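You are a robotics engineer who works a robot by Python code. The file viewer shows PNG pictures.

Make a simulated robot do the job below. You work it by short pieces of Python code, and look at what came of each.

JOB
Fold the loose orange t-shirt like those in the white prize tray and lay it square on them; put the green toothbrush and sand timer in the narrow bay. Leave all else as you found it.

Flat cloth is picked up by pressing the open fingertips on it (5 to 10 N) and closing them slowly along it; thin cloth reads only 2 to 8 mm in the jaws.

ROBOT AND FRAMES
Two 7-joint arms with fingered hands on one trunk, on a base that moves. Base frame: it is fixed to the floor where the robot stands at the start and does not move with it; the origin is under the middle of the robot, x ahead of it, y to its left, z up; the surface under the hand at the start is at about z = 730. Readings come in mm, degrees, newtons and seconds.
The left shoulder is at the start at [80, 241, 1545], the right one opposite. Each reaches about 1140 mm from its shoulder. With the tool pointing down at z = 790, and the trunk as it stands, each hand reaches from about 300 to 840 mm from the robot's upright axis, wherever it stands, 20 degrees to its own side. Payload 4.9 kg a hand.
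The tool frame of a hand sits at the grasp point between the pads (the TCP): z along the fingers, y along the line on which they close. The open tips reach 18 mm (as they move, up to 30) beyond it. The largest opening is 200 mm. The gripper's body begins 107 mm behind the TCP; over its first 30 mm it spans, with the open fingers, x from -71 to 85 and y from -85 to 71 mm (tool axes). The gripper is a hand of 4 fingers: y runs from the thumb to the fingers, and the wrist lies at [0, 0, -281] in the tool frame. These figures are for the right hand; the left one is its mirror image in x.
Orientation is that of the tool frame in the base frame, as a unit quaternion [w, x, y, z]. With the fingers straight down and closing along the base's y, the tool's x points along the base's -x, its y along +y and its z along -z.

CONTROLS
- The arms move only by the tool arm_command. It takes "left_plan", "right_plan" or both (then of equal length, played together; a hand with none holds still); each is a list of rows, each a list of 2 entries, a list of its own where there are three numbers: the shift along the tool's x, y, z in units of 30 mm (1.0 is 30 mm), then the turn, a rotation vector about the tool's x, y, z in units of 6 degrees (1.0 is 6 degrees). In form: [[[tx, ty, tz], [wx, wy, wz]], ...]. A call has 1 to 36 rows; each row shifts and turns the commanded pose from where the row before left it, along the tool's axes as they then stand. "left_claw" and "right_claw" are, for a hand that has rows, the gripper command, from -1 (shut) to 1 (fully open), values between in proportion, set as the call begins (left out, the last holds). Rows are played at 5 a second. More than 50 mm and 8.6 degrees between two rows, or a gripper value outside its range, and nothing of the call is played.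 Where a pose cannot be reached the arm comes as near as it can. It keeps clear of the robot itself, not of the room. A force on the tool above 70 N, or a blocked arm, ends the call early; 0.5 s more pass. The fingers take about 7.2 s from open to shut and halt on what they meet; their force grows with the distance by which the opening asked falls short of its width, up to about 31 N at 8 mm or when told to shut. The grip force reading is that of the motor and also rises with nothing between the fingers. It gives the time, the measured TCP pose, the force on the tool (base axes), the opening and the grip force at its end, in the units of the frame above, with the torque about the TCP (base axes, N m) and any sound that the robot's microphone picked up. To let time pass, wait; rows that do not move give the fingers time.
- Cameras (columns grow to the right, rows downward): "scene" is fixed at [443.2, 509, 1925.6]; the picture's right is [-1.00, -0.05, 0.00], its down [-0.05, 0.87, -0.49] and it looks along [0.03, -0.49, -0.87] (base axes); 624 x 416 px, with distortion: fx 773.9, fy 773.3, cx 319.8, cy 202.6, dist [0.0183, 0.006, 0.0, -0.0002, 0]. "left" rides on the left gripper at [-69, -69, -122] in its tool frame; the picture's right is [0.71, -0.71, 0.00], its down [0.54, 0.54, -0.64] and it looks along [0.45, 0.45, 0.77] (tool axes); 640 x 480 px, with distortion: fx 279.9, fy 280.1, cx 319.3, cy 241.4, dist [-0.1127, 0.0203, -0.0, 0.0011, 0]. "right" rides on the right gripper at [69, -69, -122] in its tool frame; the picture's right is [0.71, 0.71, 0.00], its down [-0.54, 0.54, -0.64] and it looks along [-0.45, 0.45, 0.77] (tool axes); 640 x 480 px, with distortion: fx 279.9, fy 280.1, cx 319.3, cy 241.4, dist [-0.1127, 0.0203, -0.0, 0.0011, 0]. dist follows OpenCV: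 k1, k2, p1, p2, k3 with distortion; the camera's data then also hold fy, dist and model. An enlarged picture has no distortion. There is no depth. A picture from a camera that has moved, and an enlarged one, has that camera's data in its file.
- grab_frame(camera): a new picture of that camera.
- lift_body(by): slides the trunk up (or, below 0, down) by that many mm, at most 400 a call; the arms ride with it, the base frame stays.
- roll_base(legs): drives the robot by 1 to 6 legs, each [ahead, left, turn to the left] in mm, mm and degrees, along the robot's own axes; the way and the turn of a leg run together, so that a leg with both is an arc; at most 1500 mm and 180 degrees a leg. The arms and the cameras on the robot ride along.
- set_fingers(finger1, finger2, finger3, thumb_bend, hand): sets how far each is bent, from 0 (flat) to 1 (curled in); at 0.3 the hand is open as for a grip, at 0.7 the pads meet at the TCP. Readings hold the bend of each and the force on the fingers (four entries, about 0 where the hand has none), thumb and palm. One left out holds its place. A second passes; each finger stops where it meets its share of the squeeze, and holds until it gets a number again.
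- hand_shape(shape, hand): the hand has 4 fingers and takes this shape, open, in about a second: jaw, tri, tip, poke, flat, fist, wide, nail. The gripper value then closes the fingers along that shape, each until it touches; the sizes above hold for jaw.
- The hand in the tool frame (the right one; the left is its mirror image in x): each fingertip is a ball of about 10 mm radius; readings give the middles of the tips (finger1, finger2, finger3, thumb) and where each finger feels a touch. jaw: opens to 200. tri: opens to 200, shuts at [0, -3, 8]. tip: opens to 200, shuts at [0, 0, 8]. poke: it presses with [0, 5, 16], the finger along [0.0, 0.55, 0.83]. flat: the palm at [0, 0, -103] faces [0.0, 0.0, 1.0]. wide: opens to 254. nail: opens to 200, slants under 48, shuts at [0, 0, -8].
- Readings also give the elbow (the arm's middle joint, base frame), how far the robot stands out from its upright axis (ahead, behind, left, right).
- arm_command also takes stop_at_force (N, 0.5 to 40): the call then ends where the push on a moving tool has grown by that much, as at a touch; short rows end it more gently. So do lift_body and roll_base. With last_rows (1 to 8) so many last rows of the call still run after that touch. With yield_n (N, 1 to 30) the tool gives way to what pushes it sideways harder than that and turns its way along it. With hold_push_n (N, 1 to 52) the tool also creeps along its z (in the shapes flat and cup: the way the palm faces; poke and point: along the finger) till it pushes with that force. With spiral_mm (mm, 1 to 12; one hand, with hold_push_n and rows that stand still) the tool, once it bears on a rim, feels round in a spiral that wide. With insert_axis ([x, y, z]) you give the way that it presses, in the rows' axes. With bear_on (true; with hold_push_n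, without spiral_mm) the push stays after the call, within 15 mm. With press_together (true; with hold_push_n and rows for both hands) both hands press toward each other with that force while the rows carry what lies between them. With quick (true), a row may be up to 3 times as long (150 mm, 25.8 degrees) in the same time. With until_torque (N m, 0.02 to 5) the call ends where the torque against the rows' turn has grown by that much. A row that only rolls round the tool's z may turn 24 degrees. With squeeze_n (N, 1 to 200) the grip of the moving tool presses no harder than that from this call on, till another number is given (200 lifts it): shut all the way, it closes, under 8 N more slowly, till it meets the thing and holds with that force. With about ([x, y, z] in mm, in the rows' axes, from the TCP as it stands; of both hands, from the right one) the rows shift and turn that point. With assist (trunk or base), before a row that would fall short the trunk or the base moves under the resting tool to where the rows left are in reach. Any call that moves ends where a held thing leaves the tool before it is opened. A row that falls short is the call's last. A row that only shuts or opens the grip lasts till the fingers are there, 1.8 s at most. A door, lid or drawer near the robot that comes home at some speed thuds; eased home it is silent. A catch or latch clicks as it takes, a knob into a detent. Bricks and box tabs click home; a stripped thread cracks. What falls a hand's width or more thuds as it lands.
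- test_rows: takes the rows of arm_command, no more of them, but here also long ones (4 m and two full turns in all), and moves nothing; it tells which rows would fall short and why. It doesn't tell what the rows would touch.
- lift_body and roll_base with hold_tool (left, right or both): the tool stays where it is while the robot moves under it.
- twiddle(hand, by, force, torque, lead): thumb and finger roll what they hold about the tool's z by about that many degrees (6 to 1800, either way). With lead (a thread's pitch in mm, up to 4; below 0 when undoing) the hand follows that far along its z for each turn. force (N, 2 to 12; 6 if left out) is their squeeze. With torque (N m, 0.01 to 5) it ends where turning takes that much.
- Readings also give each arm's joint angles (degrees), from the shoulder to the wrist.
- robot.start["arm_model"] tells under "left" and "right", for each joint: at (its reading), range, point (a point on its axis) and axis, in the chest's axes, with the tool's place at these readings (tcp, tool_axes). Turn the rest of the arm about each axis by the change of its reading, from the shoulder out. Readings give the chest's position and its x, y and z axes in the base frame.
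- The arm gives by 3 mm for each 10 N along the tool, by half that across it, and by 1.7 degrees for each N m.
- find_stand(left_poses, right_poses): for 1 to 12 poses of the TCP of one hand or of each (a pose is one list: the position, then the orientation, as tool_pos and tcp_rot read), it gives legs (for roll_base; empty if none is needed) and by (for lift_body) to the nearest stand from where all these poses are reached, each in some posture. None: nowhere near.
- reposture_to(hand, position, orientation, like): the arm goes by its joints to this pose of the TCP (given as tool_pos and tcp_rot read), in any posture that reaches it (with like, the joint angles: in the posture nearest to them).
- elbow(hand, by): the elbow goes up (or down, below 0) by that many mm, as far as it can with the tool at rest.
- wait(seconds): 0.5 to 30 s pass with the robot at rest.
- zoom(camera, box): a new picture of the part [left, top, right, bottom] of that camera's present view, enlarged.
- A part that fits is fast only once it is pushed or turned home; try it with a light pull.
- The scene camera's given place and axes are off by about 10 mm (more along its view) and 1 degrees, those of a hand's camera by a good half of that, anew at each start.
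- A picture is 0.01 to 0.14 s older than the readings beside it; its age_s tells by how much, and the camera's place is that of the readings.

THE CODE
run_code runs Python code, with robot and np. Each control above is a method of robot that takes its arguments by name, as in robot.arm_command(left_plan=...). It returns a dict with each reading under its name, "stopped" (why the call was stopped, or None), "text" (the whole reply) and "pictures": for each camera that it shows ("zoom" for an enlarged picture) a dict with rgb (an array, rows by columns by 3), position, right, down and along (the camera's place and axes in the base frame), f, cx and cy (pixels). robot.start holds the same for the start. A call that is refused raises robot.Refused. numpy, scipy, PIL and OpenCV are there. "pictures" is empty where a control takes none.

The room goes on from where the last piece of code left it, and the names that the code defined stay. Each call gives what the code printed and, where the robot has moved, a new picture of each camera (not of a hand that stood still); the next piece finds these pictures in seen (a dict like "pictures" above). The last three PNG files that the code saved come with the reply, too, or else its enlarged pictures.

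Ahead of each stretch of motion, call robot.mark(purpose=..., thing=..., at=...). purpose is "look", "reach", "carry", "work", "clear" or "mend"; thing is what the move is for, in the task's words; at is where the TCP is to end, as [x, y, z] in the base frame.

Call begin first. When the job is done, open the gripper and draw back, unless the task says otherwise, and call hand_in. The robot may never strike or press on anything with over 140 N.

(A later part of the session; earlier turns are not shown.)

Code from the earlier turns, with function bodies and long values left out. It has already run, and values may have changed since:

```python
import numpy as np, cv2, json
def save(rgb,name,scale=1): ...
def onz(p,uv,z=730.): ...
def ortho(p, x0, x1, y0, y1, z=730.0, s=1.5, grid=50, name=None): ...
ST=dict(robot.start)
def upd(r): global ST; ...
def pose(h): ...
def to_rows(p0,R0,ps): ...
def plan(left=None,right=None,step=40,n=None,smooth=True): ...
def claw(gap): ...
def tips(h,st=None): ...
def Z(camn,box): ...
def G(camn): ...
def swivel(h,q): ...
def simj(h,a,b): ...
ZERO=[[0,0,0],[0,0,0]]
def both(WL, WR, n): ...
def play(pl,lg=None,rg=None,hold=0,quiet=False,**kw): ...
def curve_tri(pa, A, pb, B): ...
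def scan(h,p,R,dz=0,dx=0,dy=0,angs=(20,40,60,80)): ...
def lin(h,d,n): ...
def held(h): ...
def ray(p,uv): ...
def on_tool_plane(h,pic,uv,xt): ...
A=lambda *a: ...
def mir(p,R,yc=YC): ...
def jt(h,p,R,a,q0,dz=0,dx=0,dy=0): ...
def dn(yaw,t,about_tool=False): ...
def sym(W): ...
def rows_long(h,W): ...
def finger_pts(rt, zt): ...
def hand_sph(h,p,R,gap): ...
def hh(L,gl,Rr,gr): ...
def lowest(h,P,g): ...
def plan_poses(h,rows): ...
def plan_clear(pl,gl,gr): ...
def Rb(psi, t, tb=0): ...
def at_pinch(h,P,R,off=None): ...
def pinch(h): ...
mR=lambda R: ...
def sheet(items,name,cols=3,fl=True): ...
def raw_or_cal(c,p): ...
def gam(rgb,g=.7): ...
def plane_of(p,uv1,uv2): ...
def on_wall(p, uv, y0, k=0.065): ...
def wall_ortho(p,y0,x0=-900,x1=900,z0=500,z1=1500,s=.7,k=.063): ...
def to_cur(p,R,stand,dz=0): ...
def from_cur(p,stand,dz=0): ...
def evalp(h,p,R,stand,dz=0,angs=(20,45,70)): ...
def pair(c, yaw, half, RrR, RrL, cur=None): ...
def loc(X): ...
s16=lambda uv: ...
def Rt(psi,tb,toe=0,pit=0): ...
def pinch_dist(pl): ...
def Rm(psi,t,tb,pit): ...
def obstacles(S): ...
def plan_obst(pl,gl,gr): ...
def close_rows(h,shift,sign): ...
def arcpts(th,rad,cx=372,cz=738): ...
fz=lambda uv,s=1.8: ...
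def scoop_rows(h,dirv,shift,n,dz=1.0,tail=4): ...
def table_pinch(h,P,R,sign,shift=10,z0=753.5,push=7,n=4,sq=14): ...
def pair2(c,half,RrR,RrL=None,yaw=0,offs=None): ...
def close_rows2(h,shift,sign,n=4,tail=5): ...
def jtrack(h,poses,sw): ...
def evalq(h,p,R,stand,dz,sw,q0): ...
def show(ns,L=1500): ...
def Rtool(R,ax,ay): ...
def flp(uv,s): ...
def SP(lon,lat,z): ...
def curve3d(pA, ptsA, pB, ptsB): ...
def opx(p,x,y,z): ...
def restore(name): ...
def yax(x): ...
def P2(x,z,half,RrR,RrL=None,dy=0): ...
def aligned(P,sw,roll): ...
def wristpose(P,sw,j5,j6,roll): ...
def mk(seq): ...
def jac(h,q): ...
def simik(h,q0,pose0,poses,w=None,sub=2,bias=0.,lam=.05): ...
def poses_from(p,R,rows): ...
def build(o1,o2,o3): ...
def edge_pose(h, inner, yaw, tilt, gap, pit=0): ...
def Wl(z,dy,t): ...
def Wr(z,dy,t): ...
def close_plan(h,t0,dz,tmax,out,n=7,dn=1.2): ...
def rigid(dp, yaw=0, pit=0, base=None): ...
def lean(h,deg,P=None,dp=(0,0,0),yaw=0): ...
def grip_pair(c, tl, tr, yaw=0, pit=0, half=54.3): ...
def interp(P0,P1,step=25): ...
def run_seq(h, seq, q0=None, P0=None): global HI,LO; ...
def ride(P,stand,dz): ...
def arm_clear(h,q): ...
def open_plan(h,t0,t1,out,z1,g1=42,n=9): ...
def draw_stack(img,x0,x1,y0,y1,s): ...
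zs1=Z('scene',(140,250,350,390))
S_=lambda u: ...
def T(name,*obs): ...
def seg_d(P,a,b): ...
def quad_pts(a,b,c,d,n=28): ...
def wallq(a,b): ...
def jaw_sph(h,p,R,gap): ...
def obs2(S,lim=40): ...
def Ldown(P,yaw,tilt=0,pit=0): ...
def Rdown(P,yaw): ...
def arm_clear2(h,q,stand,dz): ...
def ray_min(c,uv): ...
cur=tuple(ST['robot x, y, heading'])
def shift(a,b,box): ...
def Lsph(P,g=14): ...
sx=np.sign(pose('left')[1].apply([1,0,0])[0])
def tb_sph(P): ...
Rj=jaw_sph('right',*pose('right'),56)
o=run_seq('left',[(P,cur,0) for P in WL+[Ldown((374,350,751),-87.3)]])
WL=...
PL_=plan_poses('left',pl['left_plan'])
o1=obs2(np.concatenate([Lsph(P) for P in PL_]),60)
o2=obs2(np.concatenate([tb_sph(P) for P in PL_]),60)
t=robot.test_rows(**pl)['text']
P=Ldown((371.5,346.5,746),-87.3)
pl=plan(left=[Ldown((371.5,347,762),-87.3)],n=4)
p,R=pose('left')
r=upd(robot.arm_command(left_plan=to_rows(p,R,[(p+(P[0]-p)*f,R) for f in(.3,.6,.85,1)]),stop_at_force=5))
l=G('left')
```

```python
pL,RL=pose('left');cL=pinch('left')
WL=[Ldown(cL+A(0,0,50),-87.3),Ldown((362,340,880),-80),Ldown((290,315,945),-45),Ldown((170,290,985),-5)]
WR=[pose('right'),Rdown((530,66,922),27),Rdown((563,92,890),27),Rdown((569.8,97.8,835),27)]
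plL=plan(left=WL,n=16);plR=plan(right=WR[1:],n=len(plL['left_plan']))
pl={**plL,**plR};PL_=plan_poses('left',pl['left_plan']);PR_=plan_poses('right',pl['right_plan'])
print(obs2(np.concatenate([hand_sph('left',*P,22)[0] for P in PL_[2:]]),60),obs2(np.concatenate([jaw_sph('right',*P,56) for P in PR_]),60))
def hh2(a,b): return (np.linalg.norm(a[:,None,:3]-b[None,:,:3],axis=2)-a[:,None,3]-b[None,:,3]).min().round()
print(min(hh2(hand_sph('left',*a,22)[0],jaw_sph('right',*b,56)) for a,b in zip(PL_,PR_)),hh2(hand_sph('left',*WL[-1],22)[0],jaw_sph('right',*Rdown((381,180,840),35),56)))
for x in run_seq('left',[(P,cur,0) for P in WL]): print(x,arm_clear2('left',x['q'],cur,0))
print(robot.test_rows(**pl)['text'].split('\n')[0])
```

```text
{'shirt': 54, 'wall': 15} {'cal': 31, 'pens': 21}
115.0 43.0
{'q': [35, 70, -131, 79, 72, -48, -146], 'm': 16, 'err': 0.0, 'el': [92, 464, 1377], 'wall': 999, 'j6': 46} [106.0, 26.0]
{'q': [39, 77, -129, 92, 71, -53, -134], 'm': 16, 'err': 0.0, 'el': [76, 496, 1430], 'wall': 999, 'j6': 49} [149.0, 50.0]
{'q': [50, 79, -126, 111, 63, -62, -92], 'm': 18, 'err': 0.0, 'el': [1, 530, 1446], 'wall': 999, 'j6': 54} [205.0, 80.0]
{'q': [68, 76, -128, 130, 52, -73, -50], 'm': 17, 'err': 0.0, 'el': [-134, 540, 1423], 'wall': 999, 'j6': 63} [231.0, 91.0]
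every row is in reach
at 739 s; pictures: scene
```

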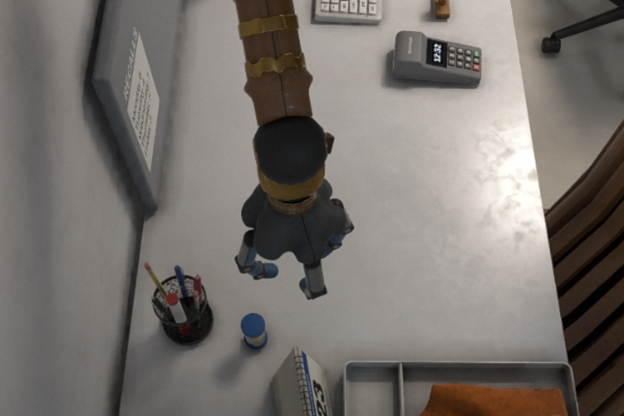

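```python
robot.mark(purpose='clear',thing='green toothbrush in the narrow bay',at=[160,310,993])
p,R=pose('left')
r=upd(robot.arm_command(left_plan=to_rows(p,R,[(p+A(0.3,0,1.5),R),(p+A(0.6,0,2.2),R)]),left_claw=claw(22)))
print(held('left'),ST['left_finger_gap'],ST['left_finger forces'],ST['left_ft_force'])
if ST['left_grip_force']<2:
    cL=pinch('left')
    WL=[Ldown(cL+A(0,0,50),-87.3),Ldown((362,340,880),-80),Ldown((290,320,945),-42),Ldown((160,310,985),8)]
    plL=plan(left=WL,n=18);plR=plan(right=WR[1:],n=len(plL['left_plan']));pl={**plL,**plR}
    t=robot.test_rows(**pl)['text'];print(t.split('\n')[0],obs2(np.concatenate([hand_sph('left',*P,22)[0] for P in plan_poses('left',pl['left_plan'])[2:]]),60))
    robot.mark(purpose='reach',thing='sand timer',at=[570,98,798])
    if t.startswith('every'): play(pl)
    zr=Z('right',(170,90,470,315));save(gam(np.rot90(zr['rgb'],2),0.7),'zr.png',1.4)
    zs4=Z('scene',(190,250,330,370));save(gam(zs4['rgb'],0.7),'zs.png',1.4)
```

```text
(35.3, [-1.0, 15.0, 7.0], [0.0, -20.0, 8.0], 0.1) 19.8 [0.0, 2.5, 0.1, 0.0, 0.2, 0.0] [2.5, 1.2, 2.0]
every row is in reach {'shirt': 56, 'wall': 15}
left p [158.3 310.2 993.5] z [ 0. -0. -1.] y [ 0.14 -0.99  0.  ] F [0.7, 0.6, 0.3] gap 22.4 grip 0.1 J [71.9, 75.0, -127.3, 130.2, 52.8, -73.4, -41.1] elb [-164.0, 535.0, 1416.0]
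right p [568.9  98.  842.9] z [-0. -0. -1.] y [-0.45  0.89 -0.  ] F [-0.9, -0.7, 1.0] gap 56.3 grip 0.1 J [19.7, 71.7, -126.1, 70.5, 81.8, -50.8, -28.9] elb [514.0, -219.0, 1392.0]
t 744.4 stopped None chest [-73.0, -134.6, 1555.7]
  > left joints allow a turn about the tool's z of: [150.0, -250.0]
  > right joints allow a turn about the tool's z of: [230.0, -140.0]
at 744 s; pictures: scene, right, left, zr.png, zs.png
```

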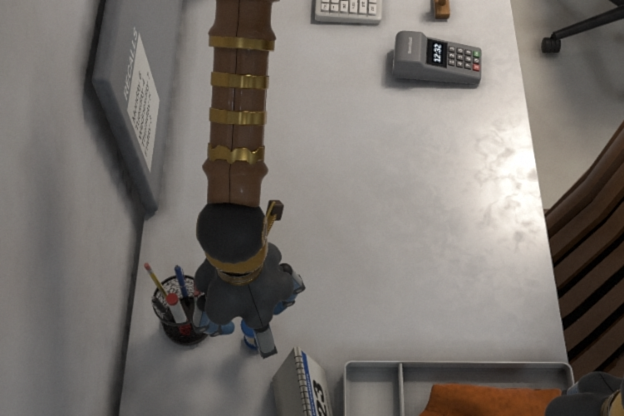

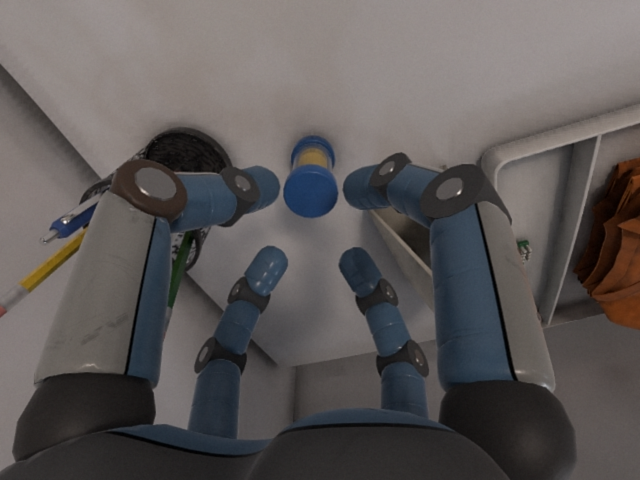

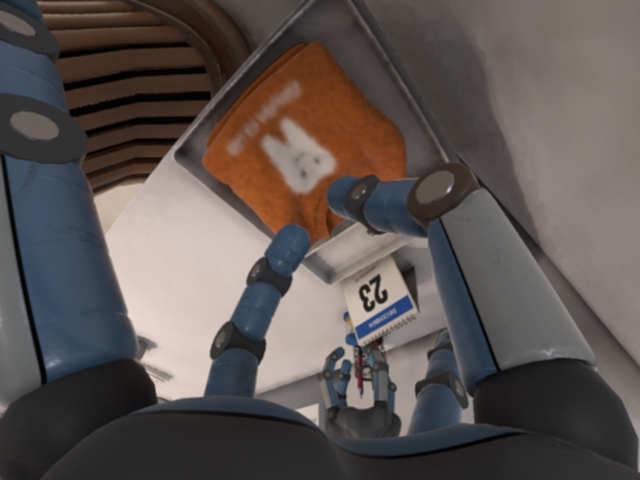

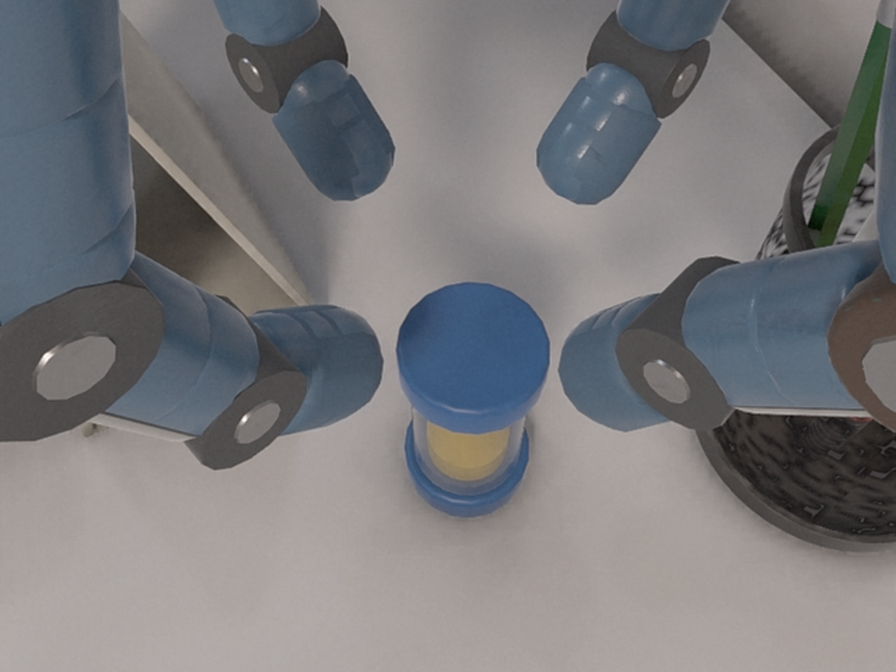

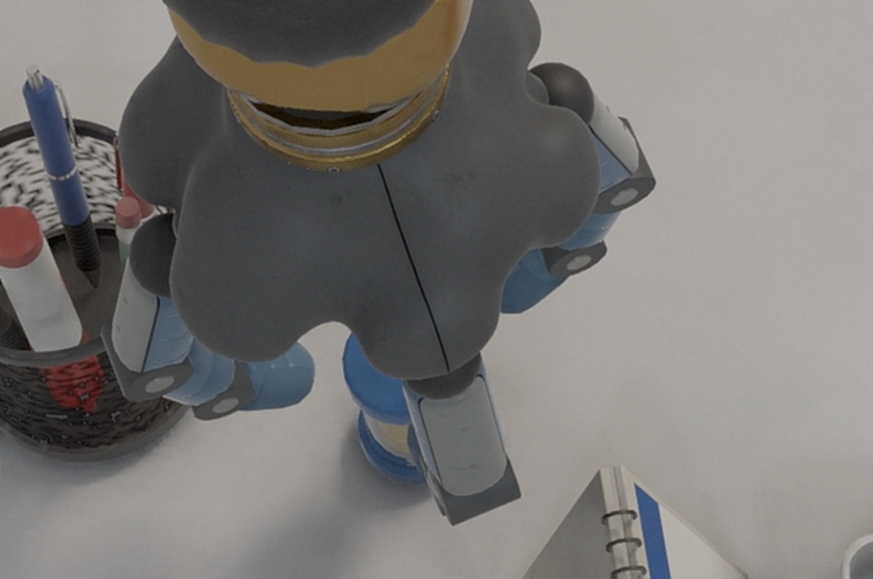

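```python
print('base',onz(zr,[flp((467,516),1.4),flp((405,450),1.4),flp((529,450),1.4)],732).round(1).tolist())
for z in(793,796,799):
    Q=onz(zr,[flp(u,1.4) for u in((397,348),(549,350),(473,283),(473,408))],z);print(z,'top',Q.mean(0).round(1),np.linalg.norm(Q[0]-Q[1]).round(1))
Qb=onz(zr,[flp((405,450),1.4),flp((529,450),1.4)],738);print(Qb.mean(0).round(1),np.linalg.norm(Qb[0]-Qb[1]).round(1))
e0=onz(zr,[flp((473,408),1.4)],796)[0]
for z in(784,786,788): print(z,onz(zr,[flp((473,433),1.4)],z)[0].round(1),e0.round(1))
print(tips('right').round(1).tolist(),tips('right').mean(0).round(1))
```

```text
base [[565.2, 79.1, 732.0], [553.5, 104.0, 732.0], [589.8, 92.3, 732.0]]
793 top [572.1  98.7 793. ] 37.7
796 top [571.4  97.1 796. ] 37.0
799 top [570.8  95.4 799. ] 36.4
[570.7  95.7 738. ] 37.2
784 [566.1  80.7 784. ] [566.   81.4 796. ]
786 [565.8  79.8 786. ] [566.   81.4 796. ]
788 [565.4  79.  788. ] [566.   81.4 796. ]
[[536.6, 80.7, 834.9], [552.2, 132.1, 834.9], [601.7, 115.1, 834.6], [586.2, 64.4, 835.2]] [569.2  98.1 834.9]
at 744 s; pictures: none, as the robot has not moved
```

```python
P=Rdown((571,96.8,789.5),27)
print(obs2(jaw_sph('right',*P,50),40))
pl=plan(right=[P],n=6);play(pl,rg=49,quiet=True)
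print(tips('right').mean(0).round(1),ST['right_ft_force'],ST['right_finger forces'],ST['stopped'])
if max(ST['right_finger forces'])<1 and not ST['stopped']:
    r=upd(robot.arm_command(right_plan=[ZERO]*4,right_claw=-1,squeeze_n=9))
    print(ST['right_finger_gap'],ST['right_grip_force'],ST['right_finger forces'],np.array(ST['right_fingertips']).round(1).tolist())
zr=Z('right',(170,90,470,315));save(gam(np.rot90(zr['rgb'],2),0.7),'zr.png',1.4)
```

```text
{'cal': 20, 'pens': 19}
[571.   95.8 790.5] [1.0, -1.3, 1.8] [0.0, 0.0, 0.0, 0.1, 0.1, 0.0] None
33.0 8.5 [7.7, 8.6, 7.9, 0.1, 8.3, 0.0] [[26.3, -0.4, 8.0], [0.3, 27.2, 7.9], [-26.3, 0.6, 8.2], [0.7, -25.6, 7.3]]
at 748 s; pictures: scene, right, zr.png
```

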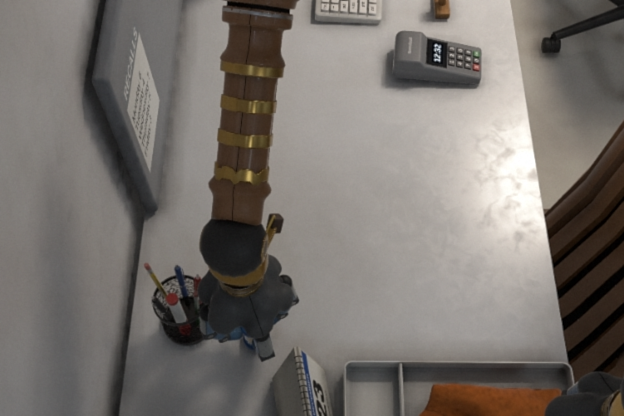

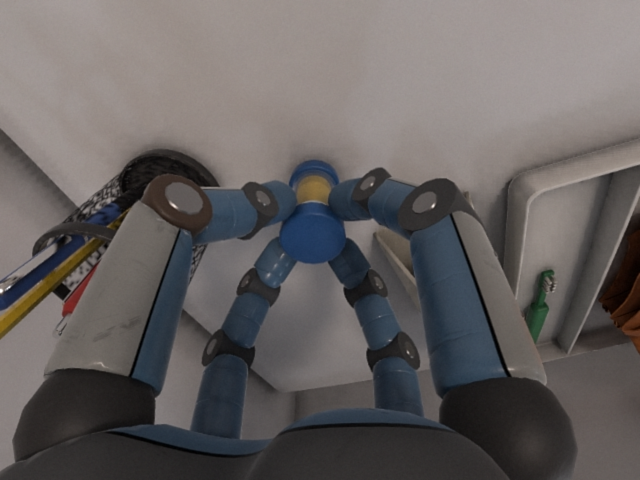

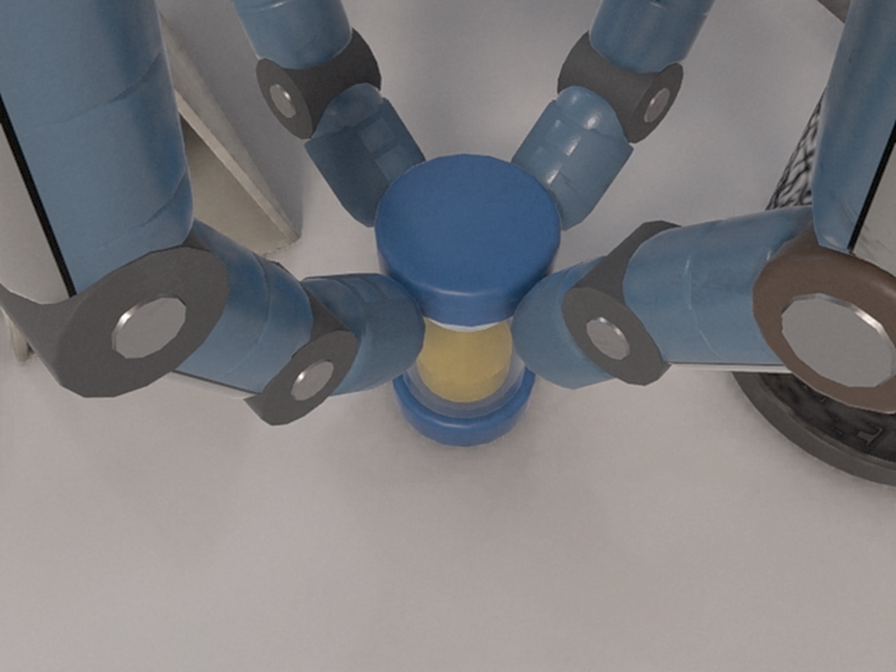

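```python
rr=G('right');print('brush head end',onz(rr,[(548,271)],742).round())
def tm_sph(P): return np.array([[*(P[0]+P[1].apply([0,0,z])),19.5] for z in(20,35,49)])
WR=[Rdown((569,94,815),27),Rdown((535,68,840),28),Rdown((455,78,846),33),Rdown((395,150,844),39),Rdown((380.5,190,830),42),Rdown((380.5,191,807),42)]
pl=plan(right=WR,n=17);PR_=plan_poses('right',pl['right_plan'])
o1=obs2(np.concatenate([jaw_sph('right',*P,34) for P in PR_]),60);o2=obs2(np.concatenate([tm_sph(P) for P in PR_[2:]]),60)
hl=hand_sph('left',*pose('left'),22)[0];hc_=min(hh2(hl,jaw_sph('right',*b,34)) for b in PR_)
print(o1,o2,hc_,obs2(jaw_sph('right',*Rdown((380.5,191,796),42),52),40))
t=robot.test_rows(**pl)['text'];print(t.split('\n')[0])
if t.startswith('every') and min(o1.values())>12 and min(o2.values())>10 and hc_>25:
    robot.mark(purpose='carry',thing='sand timer',at=[380,191,804])
    play(pl);print(ST['right_finger_gap'],ST['right_finger forces'],tips('right').mean(0).round(1))
    rr=G('right');save(gam(np.rot90(rr['rgb'],2),0.7),'r.png',1.6)
    zs5=Z('scene',(300,300,460,415));save(gam(zs5['rgb'],0.7),'zs.png',1.4)
```

```text
brush head end [[382. 248. 742.]]
{'cal': 23, 'pens': 17, 'tray': 44, 'shirt': 42, 'table': np.float64(56.9)} {'cal': 46, 'tray': 23, 'shirt': 49, 'table': np.float64(16.0)} 87.0 {'cal': 22, 'tray': 31, 'shirt': 33}
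every row is in reach
left p [158.  310.8 993.4] z [ 0. -0. -1.] y [ 0.14 -0.99  0.  ] F [0.7, -0.1, -0.6] gap 22.4 grip 0.0 J [71.9, 75.0, -127.4, 130.1, 52.8, -73.4, -41.1] elb [-164.0, 535.0, 1416.0]
right p [497.8  71.6 853. ] z [ 0.01  0.   -1.  ] y [-0.5   0.86 -0.  ] F [-0.8, -0.1, 1.2] gap 22.7 grip 0.1 J [24.7, 72.1, -127.5, 85.8, 70.1, -52.9, -17.9] elb [521.0, -255.0, 1395.0]
t 749.4 stopped stopped in row 7 (right hand): the held thing left the tool; the commanded pose is now the measured one chest [-73.6, -134.3, 1556.4]
  > right joints allow a turn about the tool's z of: [230.0, -150.0]
  > stopped in row 7 (right hand): the held thing left the tool; the commanded pose is now the measured one
22.7 [0.0, 0.0, 0.0, 0.1, 0.1, 0.0] [498.3  71.7 846.1]
at 750 s; pictures: scene, right, r.png, zs.png
```

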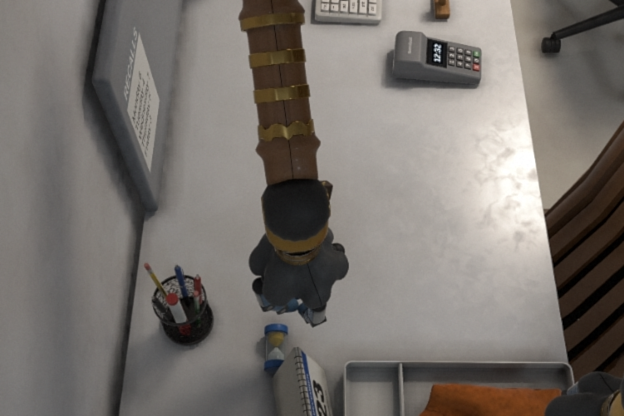

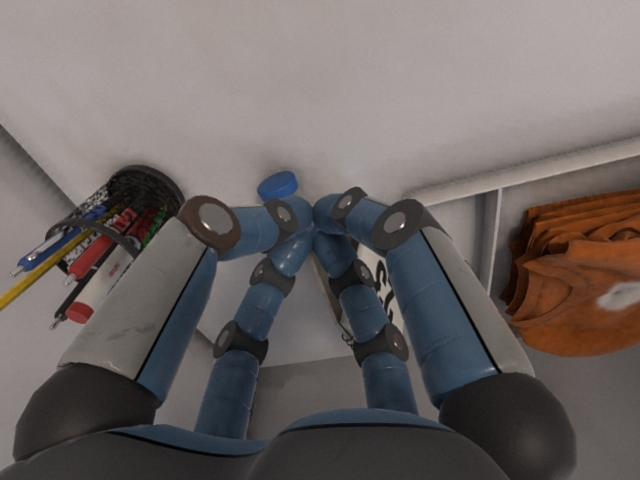

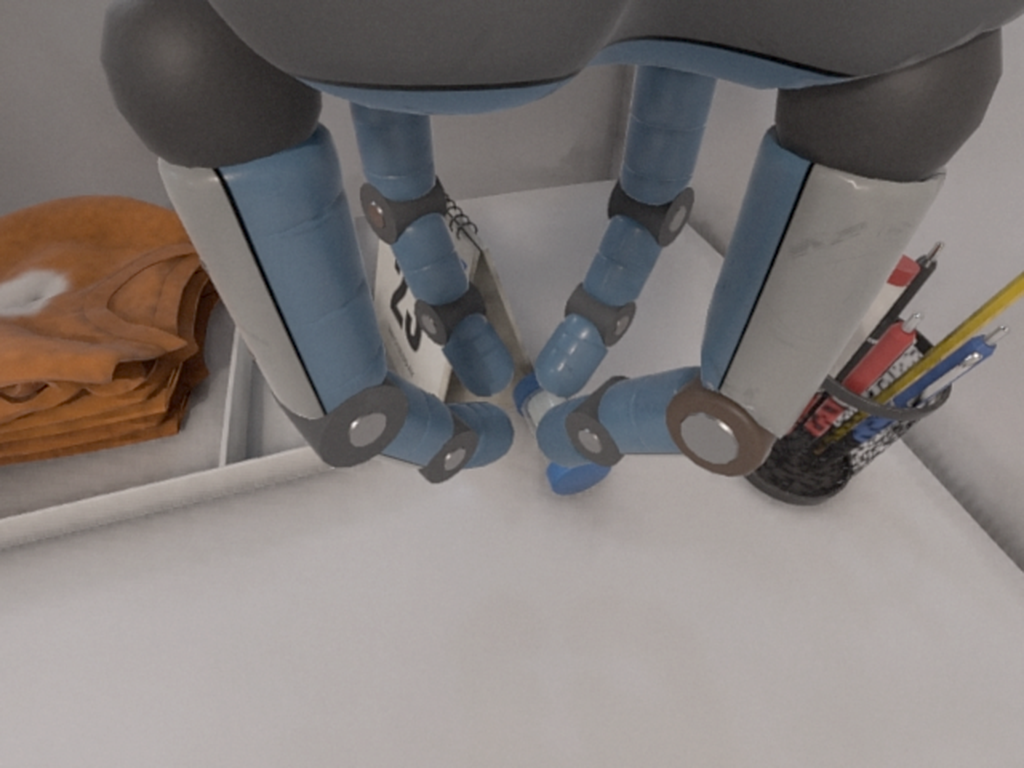

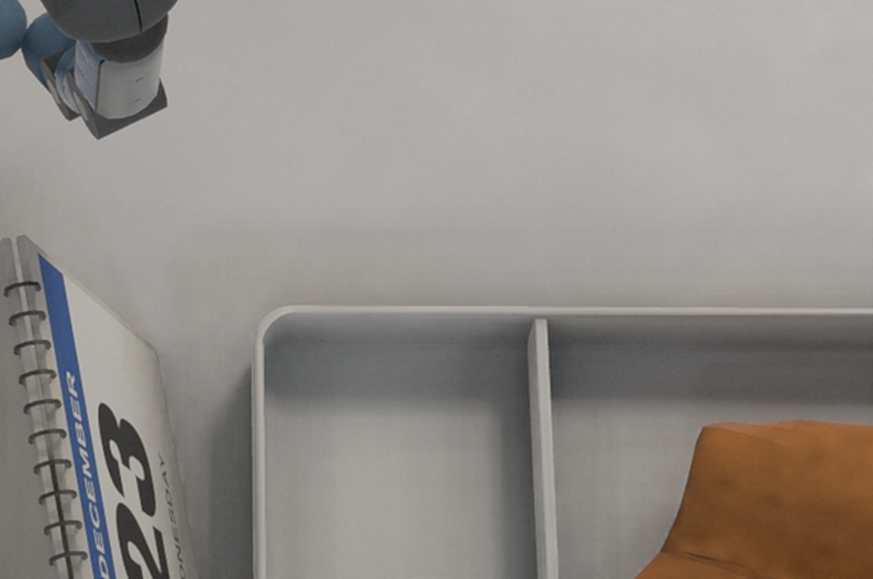

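```python
print(ST['text'])
zs6=Z('scene',(140,250,350,390));save(gam(zs6['rgb'],0.7),'zs.png',1.8)
zs7=Z('scene',(235,305,340,385));save(gam(zs7['rgb'],0.7),'zs2.png',1.8)
print('calendar',shift(zs1,zs6,(455,280,520,390)))
zl=Z('left',(300,280,420,370));save(gam(np.rot90(zl['rgb'],2),0.9),'zl.png',1.4)
```

```text
t: 749.4
left_tool_pos: [158.0, 310.8, 993.4]
left_tcp_rot: [0.002, 0.997, 0.072, 0.002]
left_ft_force: [0.7, -0.1, -0.6]
left_wrist_torque: [0.06, 0.31, 0.09]
left_finger_gap: 22.4
left_grip_force: 0.0
left_shape: tip
left_bend: [0.0, 0.66, 0.0, 0.65]
left_finger forces: [0.0, 0.0, 0.0, 0.0, 0.0, 0.0]
left_fingertips: [[-146.1, -0.4, -12.9], [-0.5, 21.1, 8.3], [144.2, -0.7, -11.6], [0.0, -20.6, 7.6]]
left_joint angles: [71.9, 75.0, -127.4, 130.1, 52.8, -73.4, -41.1]
left_elbow: [-164.0, 535.0, 1416.0]
right_tool_pos: [497.8, 71.6, 853.0]
right_tcp_rot: [0.003, -0.26, 0.965, 0.0]
right_ft_force: [-0.8, -0.1, 1.2]
right_wrist_torque: [0.14, -0.26, 0.0]
right_finger_gap: 22.7
right_grip_force: 0.1
right_shape: jaw
right_bend: [0.67, 0.66, 0.67, 0.65]
right_finger forces: [0.0, 0.0, 0.0, 0.1, 0.1, 0.0]
right_fingertips: [[18.7, 0.4, 6.8], [-0.4, 18.8, 7.2], [-19.9, 0.1, 6.7], [-0.1, -19.7, 7.1]]
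right_joint angles: [24.7, 72.1, -127.5, 85.8, 70.1, -52.9, -17.9]
right_elbow: [521.0, -255.0, 1395.0]
right joints allow a turn about the tool's z of: [230.0, -150.0]
trunk travel left (down, up): [-574.0, 266.0]
robot x, y, heading: [-76.5, -139.9, 27.9]
stands out: [680.0, 300.0, 710.0, 470.0]
chest position: [-73.6, -134.3, 1556.4]
chest axes: [[0.881, 0.4731, -0.004], [-0.4731, 0.881, -0.0016], [0.0028, 0.0034, 1.0]]
stopped in row 7 (right hand): the held thing left the tool; the commanded pose is now the measured one
calendar ((0, 0), 0.93, array([[0., 0., 0.]]))
at 750 s; pictures: zs.png, zs2.png, zl.png
```

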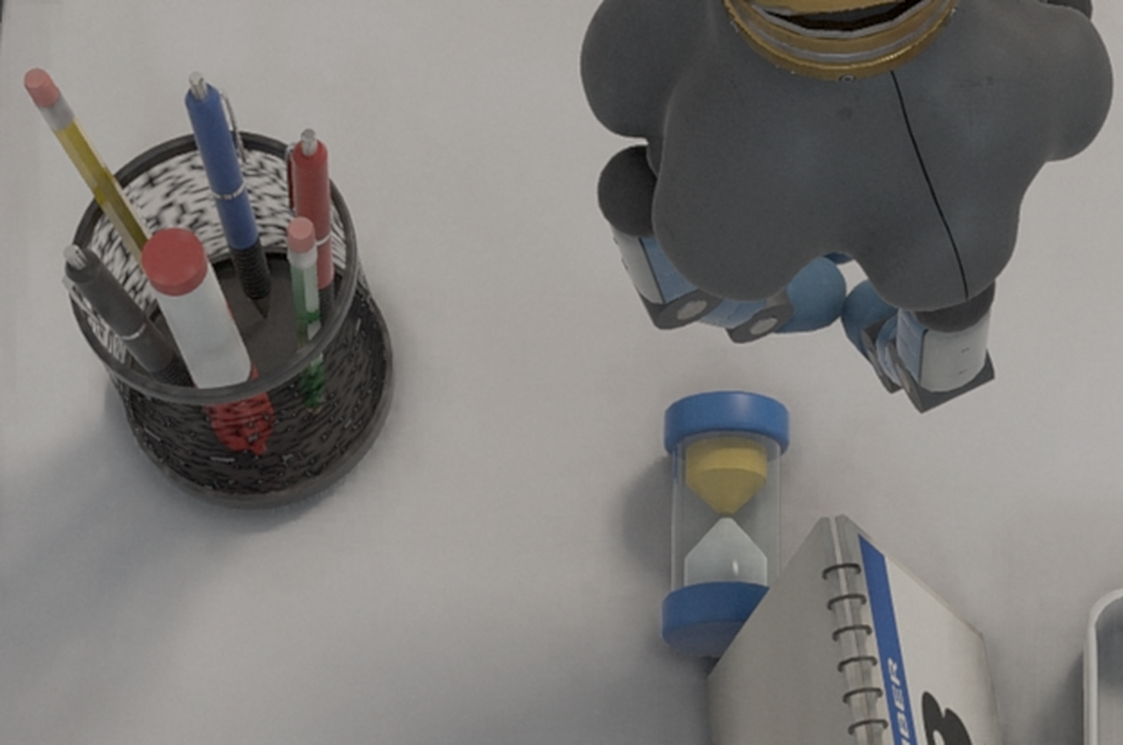

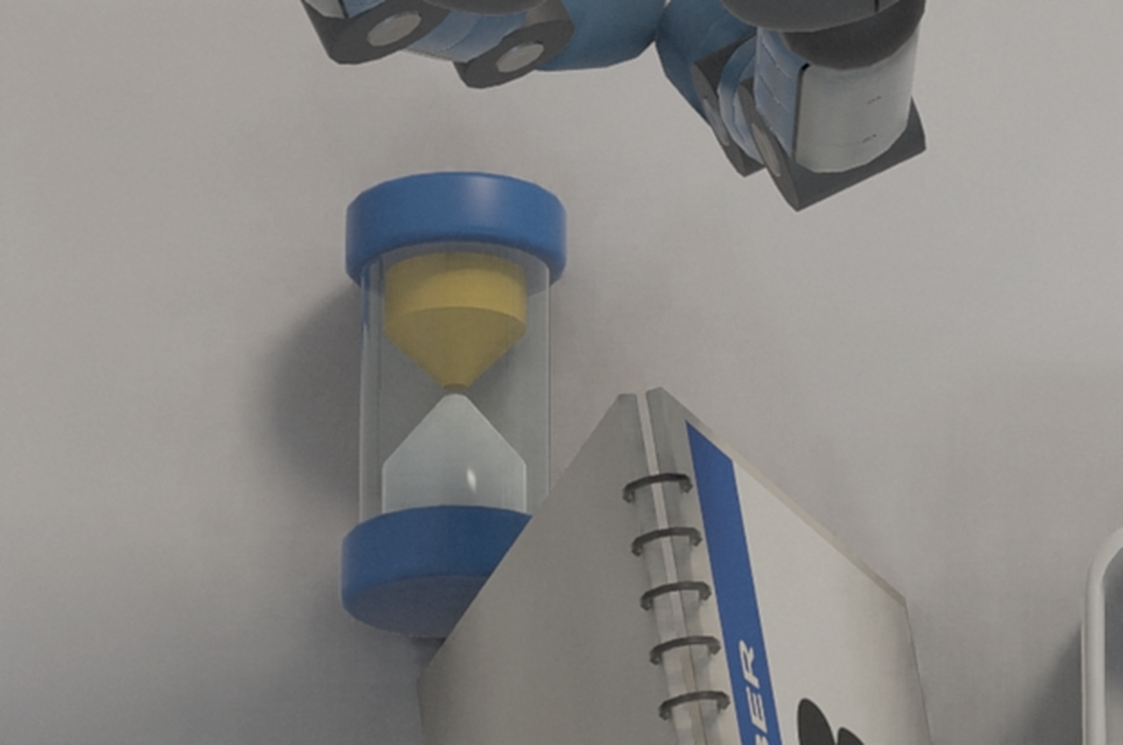

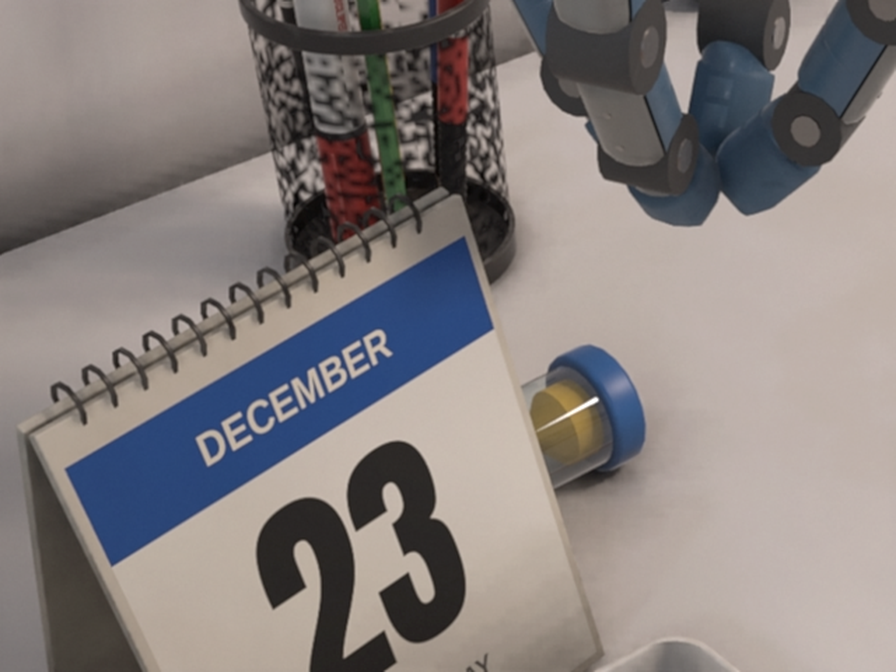

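```python
rr=G('right')
print('scene',onz(zs7,[S_(u) for u in((346,235),(567,235),(360,400),(550,400),(342,570),(456,388))],749.5).round(1).tolist())
print('scene timer ref (upright)',onz(zs1,[S_((617,475))],733).round(1),'true',(571,96.5))
T('waist',(zs7,S_((456,388))),(zl,flp((533,440),1.4)))
print('bottom cap (left cam)',onz(zl,[flp((590,345),1.4),flp((640,450),1.4)],749.5).round(1).tolist())
print('right cam bottom face',onz(rr,[fz((578,478),1.6)],749.5).round(1).tolist())
Tm=dict(c=np.array([533.5,119.,749.5]),u=np.array([-.02,1,0]))
```

```text
scene [[558.0, 87.6, 749.5], [520.3, 85.5, 749.5], [552.9, 116.5, 749.5], [520.9, 114.7, 749.5], [553.2, 145.9, 749.5], [536.9, 113.5, 749.5]]
scene timer ref (upright) [[572.4  97.7 733. ]] true (571, 96.5)
waist [537.3 110.  741.9] [1. 1.]
bottom cap (left cam) [[559.2, 72.2, 749.5], [504.5, 91.2, 749.5]]
right cam bottom face [[534.8, 81.4, 749.5]]
at 750 s; pictures: none, as the robot has not moved
```

```python
P=Rdown((530,62,842),93.5)
pl=plan(right=[Rdown((510,58,847),60),P],n=11);PR_=plan_poses('right',pl['right_plan'])
o1=obs2(np.concatenate([jaw_sph('right',*Q,58) for Q in PR_]),60);print(o1)
t=robot.test_rows(**pl)['text'];print(t.split('\n')[0])
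if t.startswith('every') and min(o1.values())>12:
    robot.mark(purpose='mend',thing='fallen sand timer',at=[535,108,757])
    play(pl,rg=58);print(ST['right_bend'],ST['right_fingertips'])
    r=upd(robot.set_fingers(finger3=1.0,hand='right'));print(ST['right_bend'],ST['right_fingertips'],ST['right_finger forces'])
    rr=G('right');save(gam(np.rot90(rr['rgb'],2),0.7),'r.png',1.6)
    zl=Z('left',(270,270,430,390));save(gam(np.rot90(zl['rgb'],2),0.9),'zl.png',1.4)
    zs8=Z('scene',(200,240,360,390));save(gam(zs8['rgb'],0.7),'zs.png',1.6)
```

```text
{'cal': 28, 'pens': 31}
every row is in reach
left p [158.4 310.  993.7] z [ 0. -0. -1.] y [ 0.14 -0.99  0.  ] F [0.1, -0.5, -0.5] gap 22.4 grip 0.1 J [71.9, 75.0, -127.3, 130.2, 52.8, -73.4, -41.1] elb [-164.0, 535.0, 1416.0]
right p [530.1  61.5 850.5] z [-0.  0. -1.] y [-1.   -0.06  0.  ] F [-1.8, -0.6, 0.6] gap 58.2 grip 0.0 J [25.4, 72.9, -128.1, 82.3, 74.0, -51.1, -86.8] elb [524.0, -261.0, 1400.0]
t 752.8 stopped None chest [-73.0, -135.3, 1555.9]
  > right joints allow a turn about the tool's z of: [300.0, -80.0]
[0.58, 0.59, 0.58, 0.59] [[39.3, 0.5, 8.2], [0.1, 38.0, 7.8], [-39.0, -0.7, 7.9], [0.0, -38.5, 8.2]]
[0.58, 0.59, 0.67, 0.59] [[39.3, 0.5, 8.2], [0.1, 38.0, 7.8], [-22.1, 0.2, 2.2], [0.0, -38.5, 8.2]] [0.0, 0.0, 0.0, 0.0, 0.0, 0.1]
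at 754 s; pictures: scene, right, r.png, zl.png, zs.png
```

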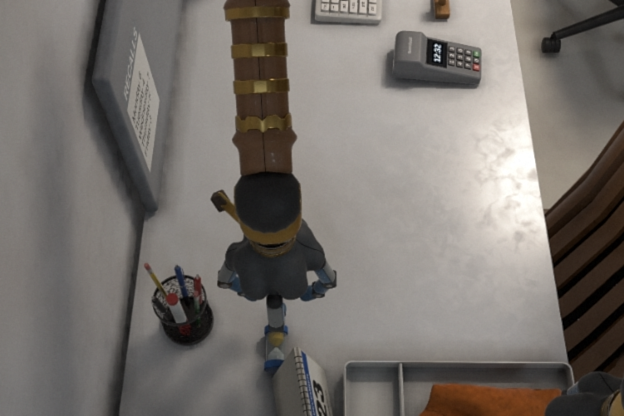

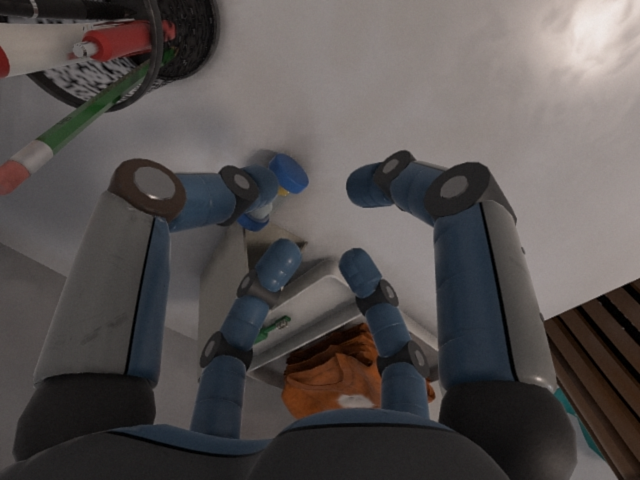

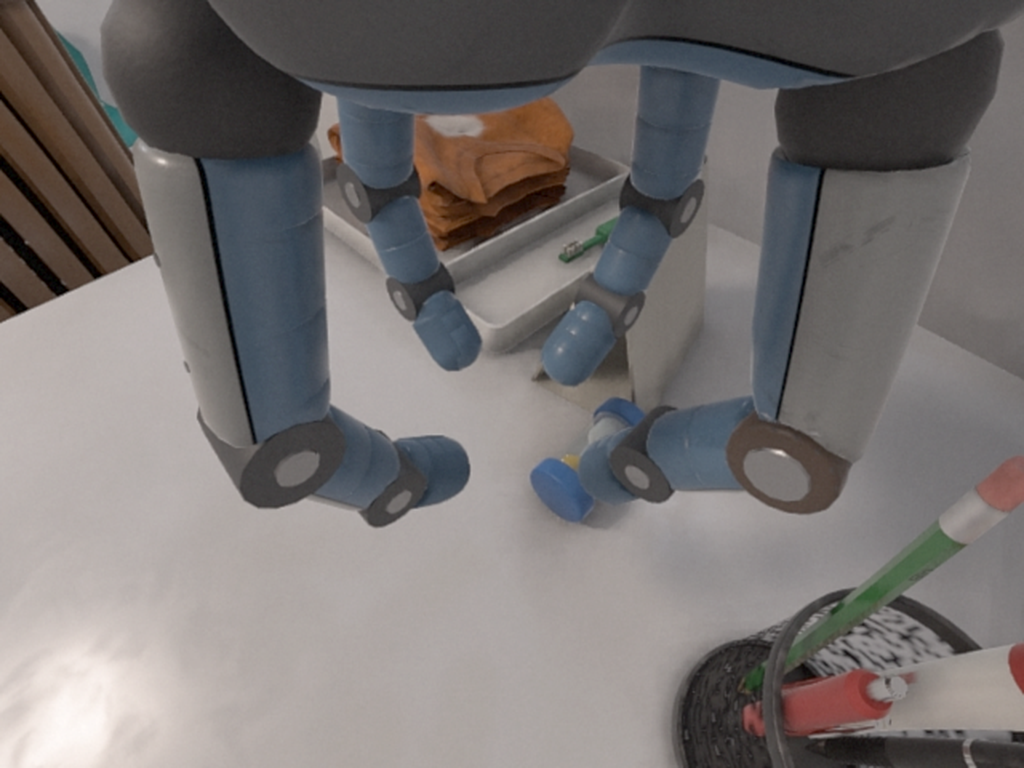

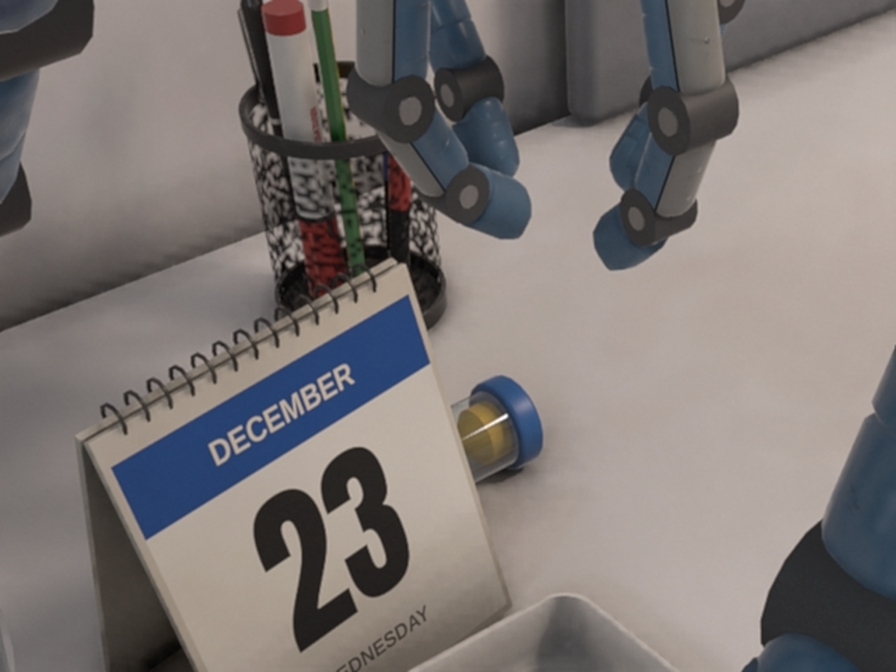

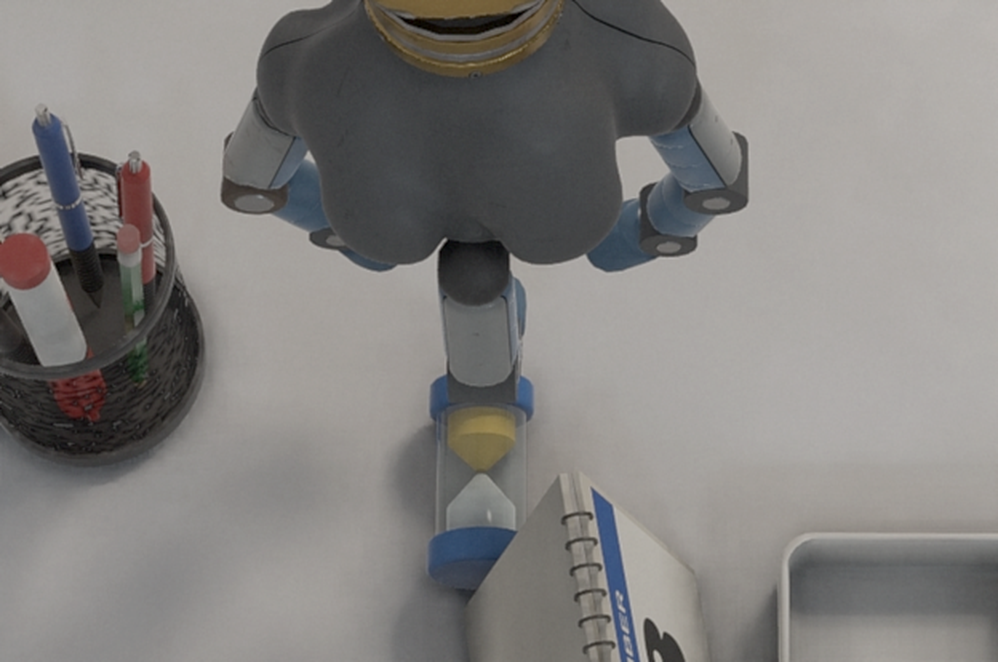

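```python
r=upd(robot.wait(seconds=2));print(ST['right_bend'],ST['right_fingertips'],ST['right_finger forces'])
if 0.70<ST['right_bend'][2]<0.97:
    r=upd(robot.wait(seconds=1.5));print(ST['right_bend'],ST['right_fingertips'],ST['right_finger forces'])
rr=G('right');save(gam(np.rot90(rr['rgb'],2),0.7),'r.png',1.6)
zl=Z('left',(270,290,410,395));save(gam(np.rot90(zl['rgb'],2),0.9),'zl.png',1.4)
```

```text
[0.58, 0.59, 0.82, 0.59] [[39.3, 0.5, 8.2], [0.1, 38.0, 7.8], [5.6, -0.4, -19.6], [0.0, -38.5, 8.2]] [0.0, 0.0, 0.0, 0.0, 0.1, 0.0]
[0.58, 0.59, 0.93, 0.59] [[39.3, 0.5, 8.2], [0.1, 38.0, 7.8], [21.0, -0.6, -41.9], [0.0, -38.5, 8.2]] [0.0, 0.1, 0.0, 0.1, 0.0, 0.0]
at 757 s; pictures: scene, r.png, zl.png
```

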